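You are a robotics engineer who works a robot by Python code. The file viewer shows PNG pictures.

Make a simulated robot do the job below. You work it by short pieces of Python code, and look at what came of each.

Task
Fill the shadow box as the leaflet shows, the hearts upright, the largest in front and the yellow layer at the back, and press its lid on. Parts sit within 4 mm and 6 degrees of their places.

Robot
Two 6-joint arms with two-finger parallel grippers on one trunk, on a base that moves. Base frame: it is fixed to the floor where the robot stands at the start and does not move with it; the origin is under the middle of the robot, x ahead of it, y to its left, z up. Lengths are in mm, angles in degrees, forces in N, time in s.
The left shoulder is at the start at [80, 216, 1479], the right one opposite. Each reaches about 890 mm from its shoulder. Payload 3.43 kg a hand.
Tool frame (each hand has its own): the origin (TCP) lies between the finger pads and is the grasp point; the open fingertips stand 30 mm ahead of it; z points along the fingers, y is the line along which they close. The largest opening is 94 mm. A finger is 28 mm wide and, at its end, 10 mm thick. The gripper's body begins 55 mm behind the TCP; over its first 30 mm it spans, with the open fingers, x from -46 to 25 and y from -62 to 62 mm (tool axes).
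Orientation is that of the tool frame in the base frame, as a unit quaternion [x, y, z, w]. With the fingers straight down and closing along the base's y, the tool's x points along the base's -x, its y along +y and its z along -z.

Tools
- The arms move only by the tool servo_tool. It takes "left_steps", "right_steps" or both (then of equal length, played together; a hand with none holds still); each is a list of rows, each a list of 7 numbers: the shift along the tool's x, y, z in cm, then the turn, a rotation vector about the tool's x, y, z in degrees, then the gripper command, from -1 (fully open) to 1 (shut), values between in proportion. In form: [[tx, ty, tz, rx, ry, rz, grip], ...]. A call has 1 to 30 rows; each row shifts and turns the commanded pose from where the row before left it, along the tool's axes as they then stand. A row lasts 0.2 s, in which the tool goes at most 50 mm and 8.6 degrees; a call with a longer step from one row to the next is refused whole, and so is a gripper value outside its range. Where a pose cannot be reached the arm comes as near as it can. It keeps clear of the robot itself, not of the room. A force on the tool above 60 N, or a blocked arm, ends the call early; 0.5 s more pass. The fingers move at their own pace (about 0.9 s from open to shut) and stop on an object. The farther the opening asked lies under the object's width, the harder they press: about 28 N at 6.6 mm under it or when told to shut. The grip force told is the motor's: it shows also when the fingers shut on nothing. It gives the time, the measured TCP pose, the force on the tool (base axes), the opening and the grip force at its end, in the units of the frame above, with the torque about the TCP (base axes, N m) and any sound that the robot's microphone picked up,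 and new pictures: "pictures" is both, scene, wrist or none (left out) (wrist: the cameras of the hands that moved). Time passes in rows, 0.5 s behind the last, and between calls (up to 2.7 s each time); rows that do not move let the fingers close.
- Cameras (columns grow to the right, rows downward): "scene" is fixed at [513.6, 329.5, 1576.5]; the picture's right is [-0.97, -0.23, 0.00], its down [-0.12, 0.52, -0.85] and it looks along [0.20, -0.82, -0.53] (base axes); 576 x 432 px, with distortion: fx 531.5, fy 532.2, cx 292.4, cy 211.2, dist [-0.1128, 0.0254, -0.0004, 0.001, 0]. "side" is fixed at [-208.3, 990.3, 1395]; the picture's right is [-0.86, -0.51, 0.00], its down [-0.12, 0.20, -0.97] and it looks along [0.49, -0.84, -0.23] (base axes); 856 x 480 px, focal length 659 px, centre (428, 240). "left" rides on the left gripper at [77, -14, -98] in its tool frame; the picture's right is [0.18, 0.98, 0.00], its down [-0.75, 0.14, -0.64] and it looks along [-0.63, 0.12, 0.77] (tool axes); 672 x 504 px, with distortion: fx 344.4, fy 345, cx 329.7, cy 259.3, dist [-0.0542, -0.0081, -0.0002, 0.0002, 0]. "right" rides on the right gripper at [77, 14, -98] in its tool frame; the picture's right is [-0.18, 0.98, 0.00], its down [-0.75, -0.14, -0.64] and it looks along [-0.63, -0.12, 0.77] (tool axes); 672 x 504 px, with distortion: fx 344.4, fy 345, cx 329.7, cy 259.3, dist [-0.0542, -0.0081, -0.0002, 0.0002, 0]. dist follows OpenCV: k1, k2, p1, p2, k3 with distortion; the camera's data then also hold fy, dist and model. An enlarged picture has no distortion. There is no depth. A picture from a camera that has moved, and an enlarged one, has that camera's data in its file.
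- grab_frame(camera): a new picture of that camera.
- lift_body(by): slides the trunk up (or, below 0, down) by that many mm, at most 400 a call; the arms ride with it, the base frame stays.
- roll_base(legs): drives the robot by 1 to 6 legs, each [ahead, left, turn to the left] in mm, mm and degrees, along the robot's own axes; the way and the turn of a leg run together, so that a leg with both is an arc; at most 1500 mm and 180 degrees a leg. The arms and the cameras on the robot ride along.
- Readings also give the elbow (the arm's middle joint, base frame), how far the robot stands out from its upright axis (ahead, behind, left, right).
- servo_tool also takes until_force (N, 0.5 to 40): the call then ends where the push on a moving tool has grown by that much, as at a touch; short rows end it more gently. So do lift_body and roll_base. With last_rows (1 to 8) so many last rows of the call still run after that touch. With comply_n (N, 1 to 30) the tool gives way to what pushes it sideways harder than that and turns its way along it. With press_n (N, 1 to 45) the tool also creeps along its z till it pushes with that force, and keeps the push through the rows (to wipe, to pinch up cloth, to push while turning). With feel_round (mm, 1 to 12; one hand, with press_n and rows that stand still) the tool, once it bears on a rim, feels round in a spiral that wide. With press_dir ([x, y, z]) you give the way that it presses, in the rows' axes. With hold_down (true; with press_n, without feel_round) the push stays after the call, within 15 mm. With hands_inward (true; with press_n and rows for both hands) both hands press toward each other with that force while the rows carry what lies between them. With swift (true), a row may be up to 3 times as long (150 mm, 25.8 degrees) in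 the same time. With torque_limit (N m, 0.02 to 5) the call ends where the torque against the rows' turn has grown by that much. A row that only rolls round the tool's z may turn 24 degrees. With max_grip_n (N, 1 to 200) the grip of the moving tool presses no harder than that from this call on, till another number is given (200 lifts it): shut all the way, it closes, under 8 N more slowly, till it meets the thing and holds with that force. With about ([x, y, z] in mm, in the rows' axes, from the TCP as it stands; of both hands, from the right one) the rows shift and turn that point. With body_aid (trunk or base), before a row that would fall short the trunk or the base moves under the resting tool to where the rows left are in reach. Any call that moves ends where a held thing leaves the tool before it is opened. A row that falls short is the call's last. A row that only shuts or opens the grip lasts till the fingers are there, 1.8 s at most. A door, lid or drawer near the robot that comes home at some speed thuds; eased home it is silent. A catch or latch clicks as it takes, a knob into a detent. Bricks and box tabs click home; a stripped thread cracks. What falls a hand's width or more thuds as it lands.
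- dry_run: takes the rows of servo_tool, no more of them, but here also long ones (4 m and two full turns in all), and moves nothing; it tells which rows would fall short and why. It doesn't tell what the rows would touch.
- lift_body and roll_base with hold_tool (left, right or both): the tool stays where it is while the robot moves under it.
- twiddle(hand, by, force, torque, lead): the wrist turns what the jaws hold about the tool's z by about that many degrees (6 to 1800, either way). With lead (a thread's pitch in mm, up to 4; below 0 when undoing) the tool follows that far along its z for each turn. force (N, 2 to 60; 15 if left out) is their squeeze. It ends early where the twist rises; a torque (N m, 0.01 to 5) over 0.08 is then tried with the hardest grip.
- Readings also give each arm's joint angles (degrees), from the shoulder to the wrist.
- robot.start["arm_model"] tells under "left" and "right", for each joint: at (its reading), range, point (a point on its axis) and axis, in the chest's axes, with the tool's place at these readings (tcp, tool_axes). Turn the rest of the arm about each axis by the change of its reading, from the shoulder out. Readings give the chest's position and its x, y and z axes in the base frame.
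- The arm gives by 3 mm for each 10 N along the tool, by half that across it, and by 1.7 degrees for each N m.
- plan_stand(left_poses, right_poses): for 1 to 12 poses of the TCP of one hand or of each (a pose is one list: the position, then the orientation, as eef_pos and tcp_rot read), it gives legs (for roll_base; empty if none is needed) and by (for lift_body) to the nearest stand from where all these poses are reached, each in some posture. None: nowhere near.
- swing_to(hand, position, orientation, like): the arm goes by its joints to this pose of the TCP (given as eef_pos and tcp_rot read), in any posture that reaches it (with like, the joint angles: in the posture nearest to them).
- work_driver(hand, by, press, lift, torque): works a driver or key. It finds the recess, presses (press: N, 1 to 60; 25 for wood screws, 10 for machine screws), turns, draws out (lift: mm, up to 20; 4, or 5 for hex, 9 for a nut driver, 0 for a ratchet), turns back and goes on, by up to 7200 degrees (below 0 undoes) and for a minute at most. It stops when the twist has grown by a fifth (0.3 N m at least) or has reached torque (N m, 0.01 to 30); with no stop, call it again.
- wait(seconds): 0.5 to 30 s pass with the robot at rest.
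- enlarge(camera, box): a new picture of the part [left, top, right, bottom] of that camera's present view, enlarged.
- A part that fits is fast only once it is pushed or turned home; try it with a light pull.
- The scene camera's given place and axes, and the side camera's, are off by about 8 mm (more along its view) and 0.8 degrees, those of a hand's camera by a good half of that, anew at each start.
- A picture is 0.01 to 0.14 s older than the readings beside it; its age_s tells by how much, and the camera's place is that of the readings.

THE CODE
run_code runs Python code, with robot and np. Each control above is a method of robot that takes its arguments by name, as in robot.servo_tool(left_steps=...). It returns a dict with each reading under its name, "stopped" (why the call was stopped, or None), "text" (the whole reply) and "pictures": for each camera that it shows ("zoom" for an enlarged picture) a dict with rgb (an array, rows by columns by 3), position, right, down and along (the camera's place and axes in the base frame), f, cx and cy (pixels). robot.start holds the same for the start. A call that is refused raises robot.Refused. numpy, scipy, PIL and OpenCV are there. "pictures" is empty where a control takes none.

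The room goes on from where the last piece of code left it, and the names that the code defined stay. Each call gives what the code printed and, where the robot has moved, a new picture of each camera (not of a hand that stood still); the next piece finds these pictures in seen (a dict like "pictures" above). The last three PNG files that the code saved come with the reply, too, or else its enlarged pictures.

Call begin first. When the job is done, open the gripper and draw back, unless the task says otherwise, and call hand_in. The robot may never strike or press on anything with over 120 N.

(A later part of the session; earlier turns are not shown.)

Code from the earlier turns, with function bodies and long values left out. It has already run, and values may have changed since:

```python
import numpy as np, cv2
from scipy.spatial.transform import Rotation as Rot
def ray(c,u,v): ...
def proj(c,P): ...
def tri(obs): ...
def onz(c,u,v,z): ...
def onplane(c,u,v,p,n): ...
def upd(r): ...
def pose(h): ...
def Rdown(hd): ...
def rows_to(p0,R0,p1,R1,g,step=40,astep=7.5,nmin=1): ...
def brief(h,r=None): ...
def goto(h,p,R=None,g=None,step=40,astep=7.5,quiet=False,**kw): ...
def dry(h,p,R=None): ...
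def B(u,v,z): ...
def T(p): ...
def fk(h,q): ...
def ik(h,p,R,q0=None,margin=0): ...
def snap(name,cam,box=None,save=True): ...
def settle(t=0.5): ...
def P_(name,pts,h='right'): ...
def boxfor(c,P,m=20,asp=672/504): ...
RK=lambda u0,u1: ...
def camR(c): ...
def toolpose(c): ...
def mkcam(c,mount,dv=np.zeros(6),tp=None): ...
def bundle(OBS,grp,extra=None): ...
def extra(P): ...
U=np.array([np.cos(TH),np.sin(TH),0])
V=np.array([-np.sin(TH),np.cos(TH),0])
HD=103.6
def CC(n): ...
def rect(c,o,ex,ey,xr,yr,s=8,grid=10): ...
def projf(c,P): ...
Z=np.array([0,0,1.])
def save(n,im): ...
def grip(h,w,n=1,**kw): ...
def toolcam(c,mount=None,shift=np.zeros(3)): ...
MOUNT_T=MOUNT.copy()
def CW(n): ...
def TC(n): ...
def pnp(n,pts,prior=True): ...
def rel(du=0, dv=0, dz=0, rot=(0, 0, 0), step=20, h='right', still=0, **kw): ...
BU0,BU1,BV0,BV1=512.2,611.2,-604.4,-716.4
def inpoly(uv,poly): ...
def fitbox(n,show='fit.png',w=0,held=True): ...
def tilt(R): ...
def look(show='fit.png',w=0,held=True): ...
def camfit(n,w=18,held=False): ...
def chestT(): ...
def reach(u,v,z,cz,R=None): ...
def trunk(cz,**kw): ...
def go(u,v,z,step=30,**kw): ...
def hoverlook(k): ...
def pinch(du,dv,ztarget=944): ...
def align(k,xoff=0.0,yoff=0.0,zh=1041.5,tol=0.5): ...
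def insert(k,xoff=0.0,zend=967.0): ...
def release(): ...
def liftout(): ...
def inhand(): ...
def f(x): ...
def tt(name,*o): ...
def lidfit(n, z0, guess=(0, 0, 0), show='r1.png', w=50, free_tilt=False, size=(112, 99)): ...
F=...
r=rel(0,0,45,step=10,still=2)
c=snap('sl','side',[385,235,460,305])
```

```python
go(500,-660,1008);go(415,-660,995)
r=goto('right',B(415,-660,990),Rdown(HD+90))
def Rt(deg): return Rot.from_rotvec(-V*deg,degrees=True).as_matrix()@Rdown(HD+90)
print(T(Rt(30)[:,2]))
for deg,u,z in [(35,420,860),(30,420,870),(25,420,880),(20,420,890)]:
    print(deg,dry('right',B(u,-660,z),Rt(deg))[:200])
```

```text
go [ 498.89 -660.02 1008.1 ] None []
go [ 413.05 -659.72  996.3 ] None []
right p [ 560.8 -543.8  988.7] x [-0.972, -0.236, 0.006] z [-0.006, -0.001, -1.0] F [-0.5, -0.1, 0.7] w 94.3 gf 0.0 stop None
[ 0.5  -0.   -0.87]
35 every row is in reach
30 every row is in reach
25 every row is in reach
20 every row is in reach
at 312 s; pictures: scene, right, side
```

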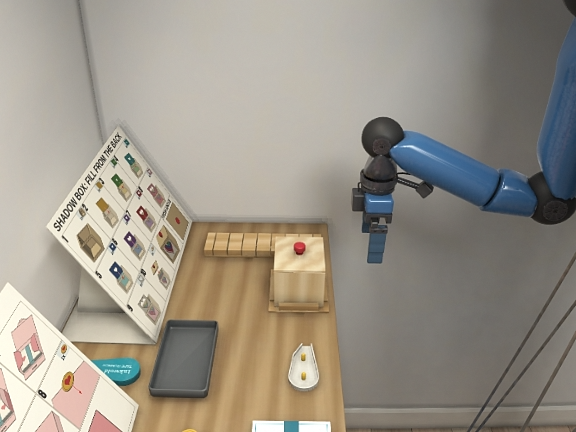

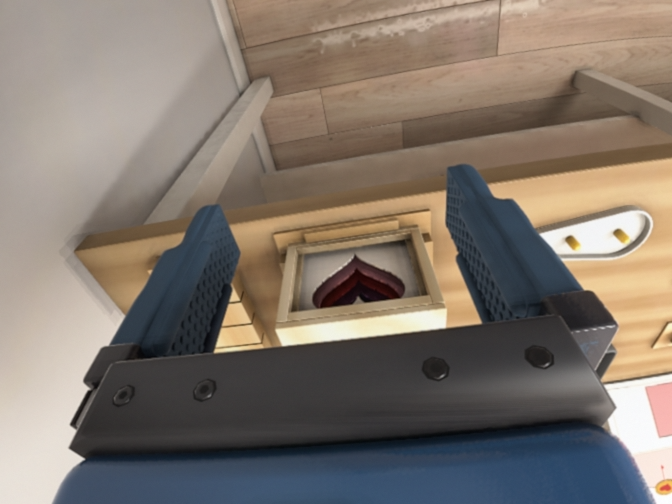

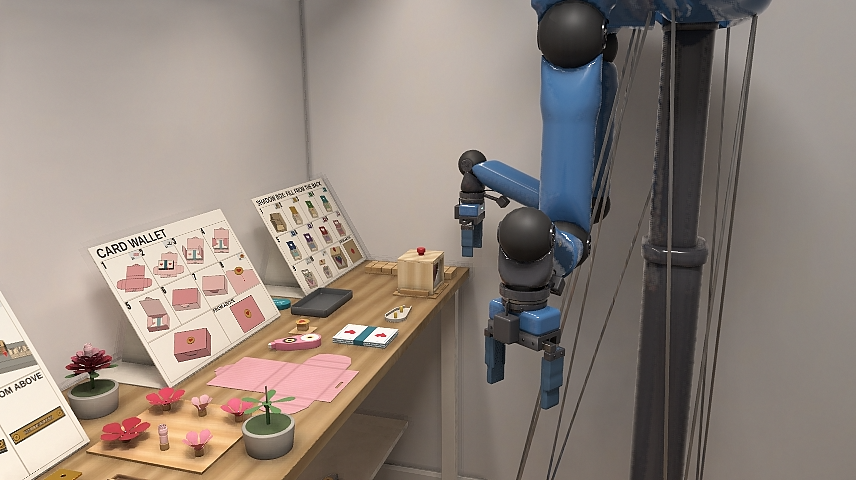

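```python
t=dry('right',B(415,-662,868),Rt(38));print(t)
if 'every row' in t:
    r=goto('right',B(415,-662,868),Rt(38),step=20,astep=5);settle()
    c=snap('f','right');cc=mkcam(c,MOUNT_T)
    c=snap('fz','right',boxfor(cc,np.array([B(512,v,z) for v in(BV0,BV1) for z in(842,945)]),12))
    im=rect(mkcam(c,MOUNT_T),523*U,V,Z,(-595,-725),(955,838),s=6).astype(float)
    save('r1.png',(255*(im/255)**0.55).astype(np.uint8))
```

```text
every row is in reach
right p [ 559.2 -545.5  868. ] x [-0.762, -0.179, -0.622] z [0.604, 0.151, -0.783] F [0.0, -0.9, -1.2] w 94.3 gf 0.1 stop None
at 314 s; pictures: scene, right, side, r1.png
```

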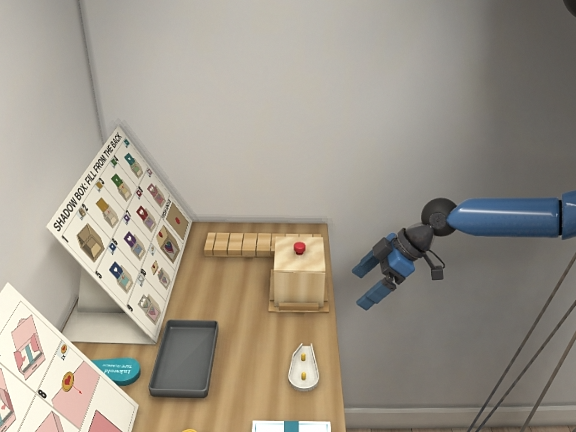

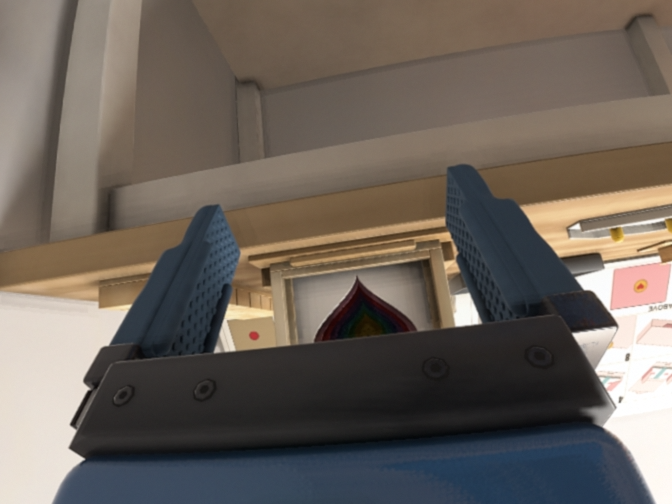

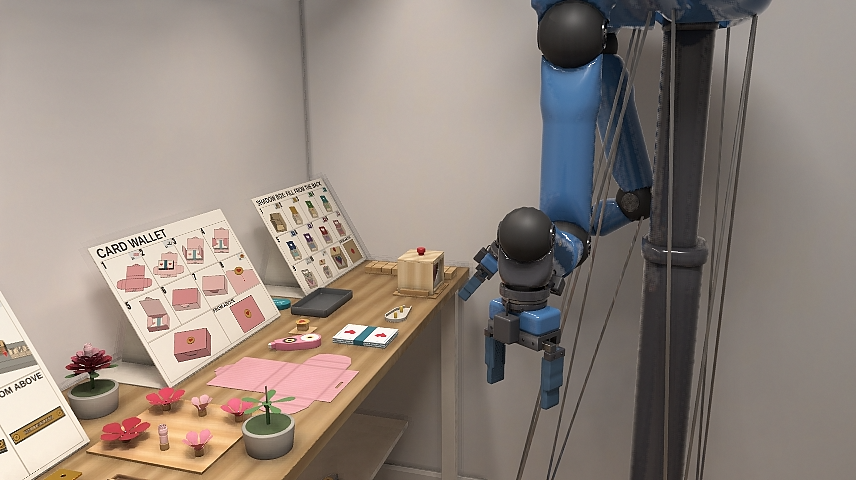

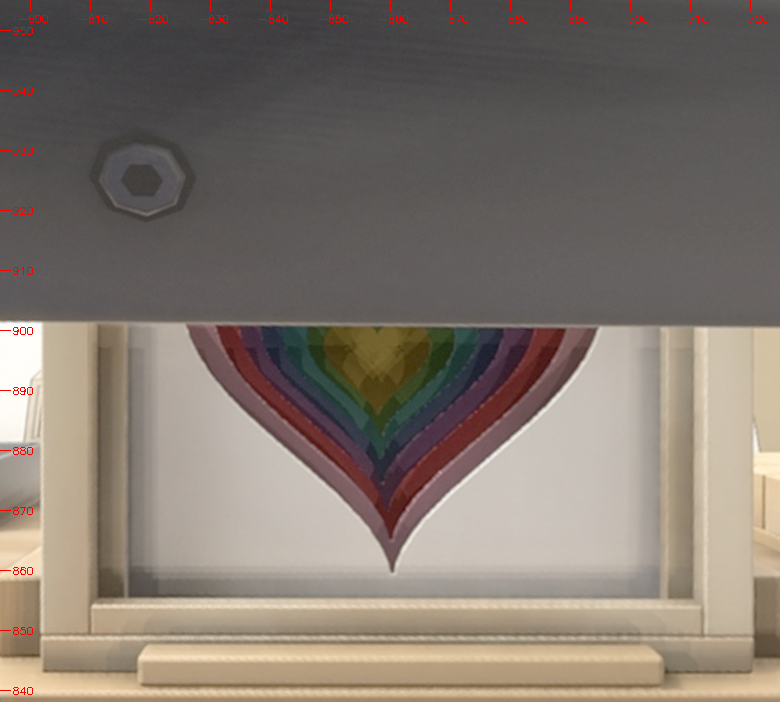

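```python
r=goto('right',B(405,-655,985),Rdown(HD+90),step=20,astep=5);r=settle()
print([l for l in r['text'].split('\n') if 'heard' in l or 'width' in l])
c=snap('sl','side',[330,230,480,330])
```

```text
right p [ 549.3 -540.8  987.1] x [-0.973, -0.23, 0.007] z [-0.005, -0.009, -1.0] F [0.8, -0.3, 0.5] w 94.3 gf 0.1 stop None
['left_gripper_width: 94.0', 'right_gripper_width: 94.3']
at 317 s; pictures: scene, right, side, 479_zoom.png
```

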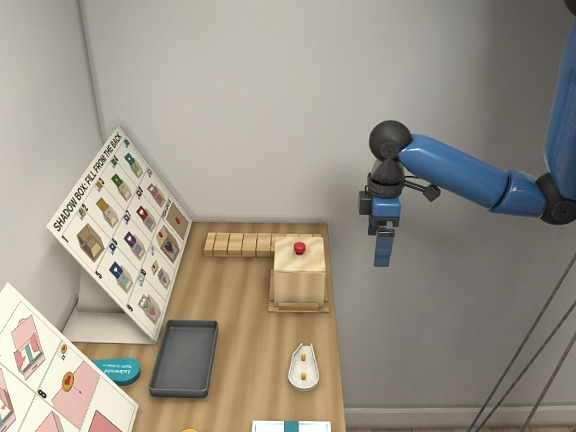

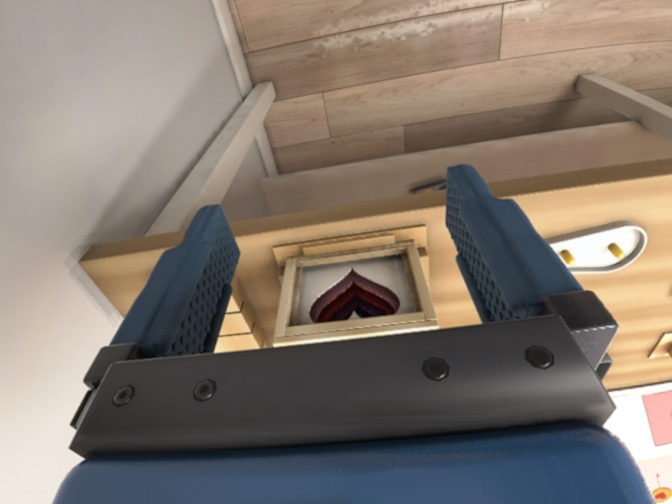

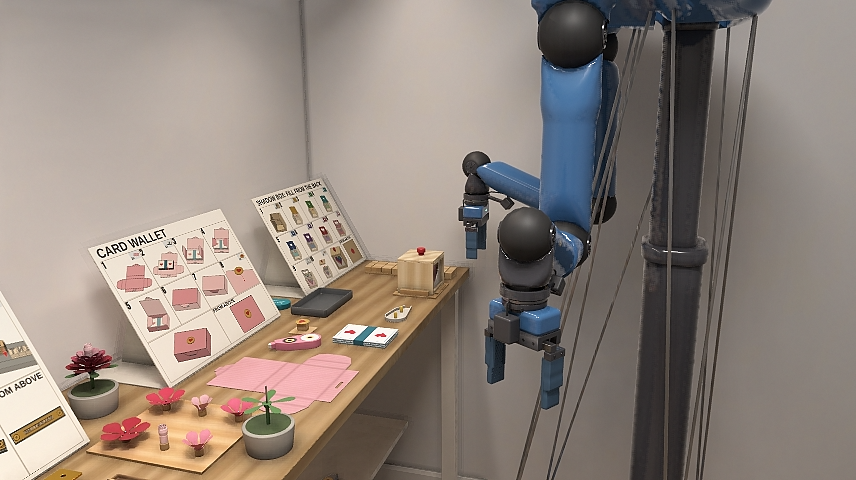

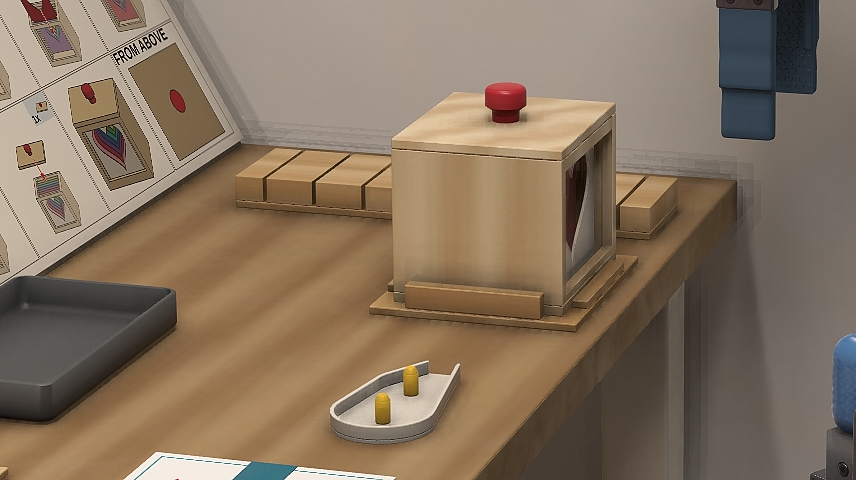

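Request:
hand_in()

```text
Handed in.
```

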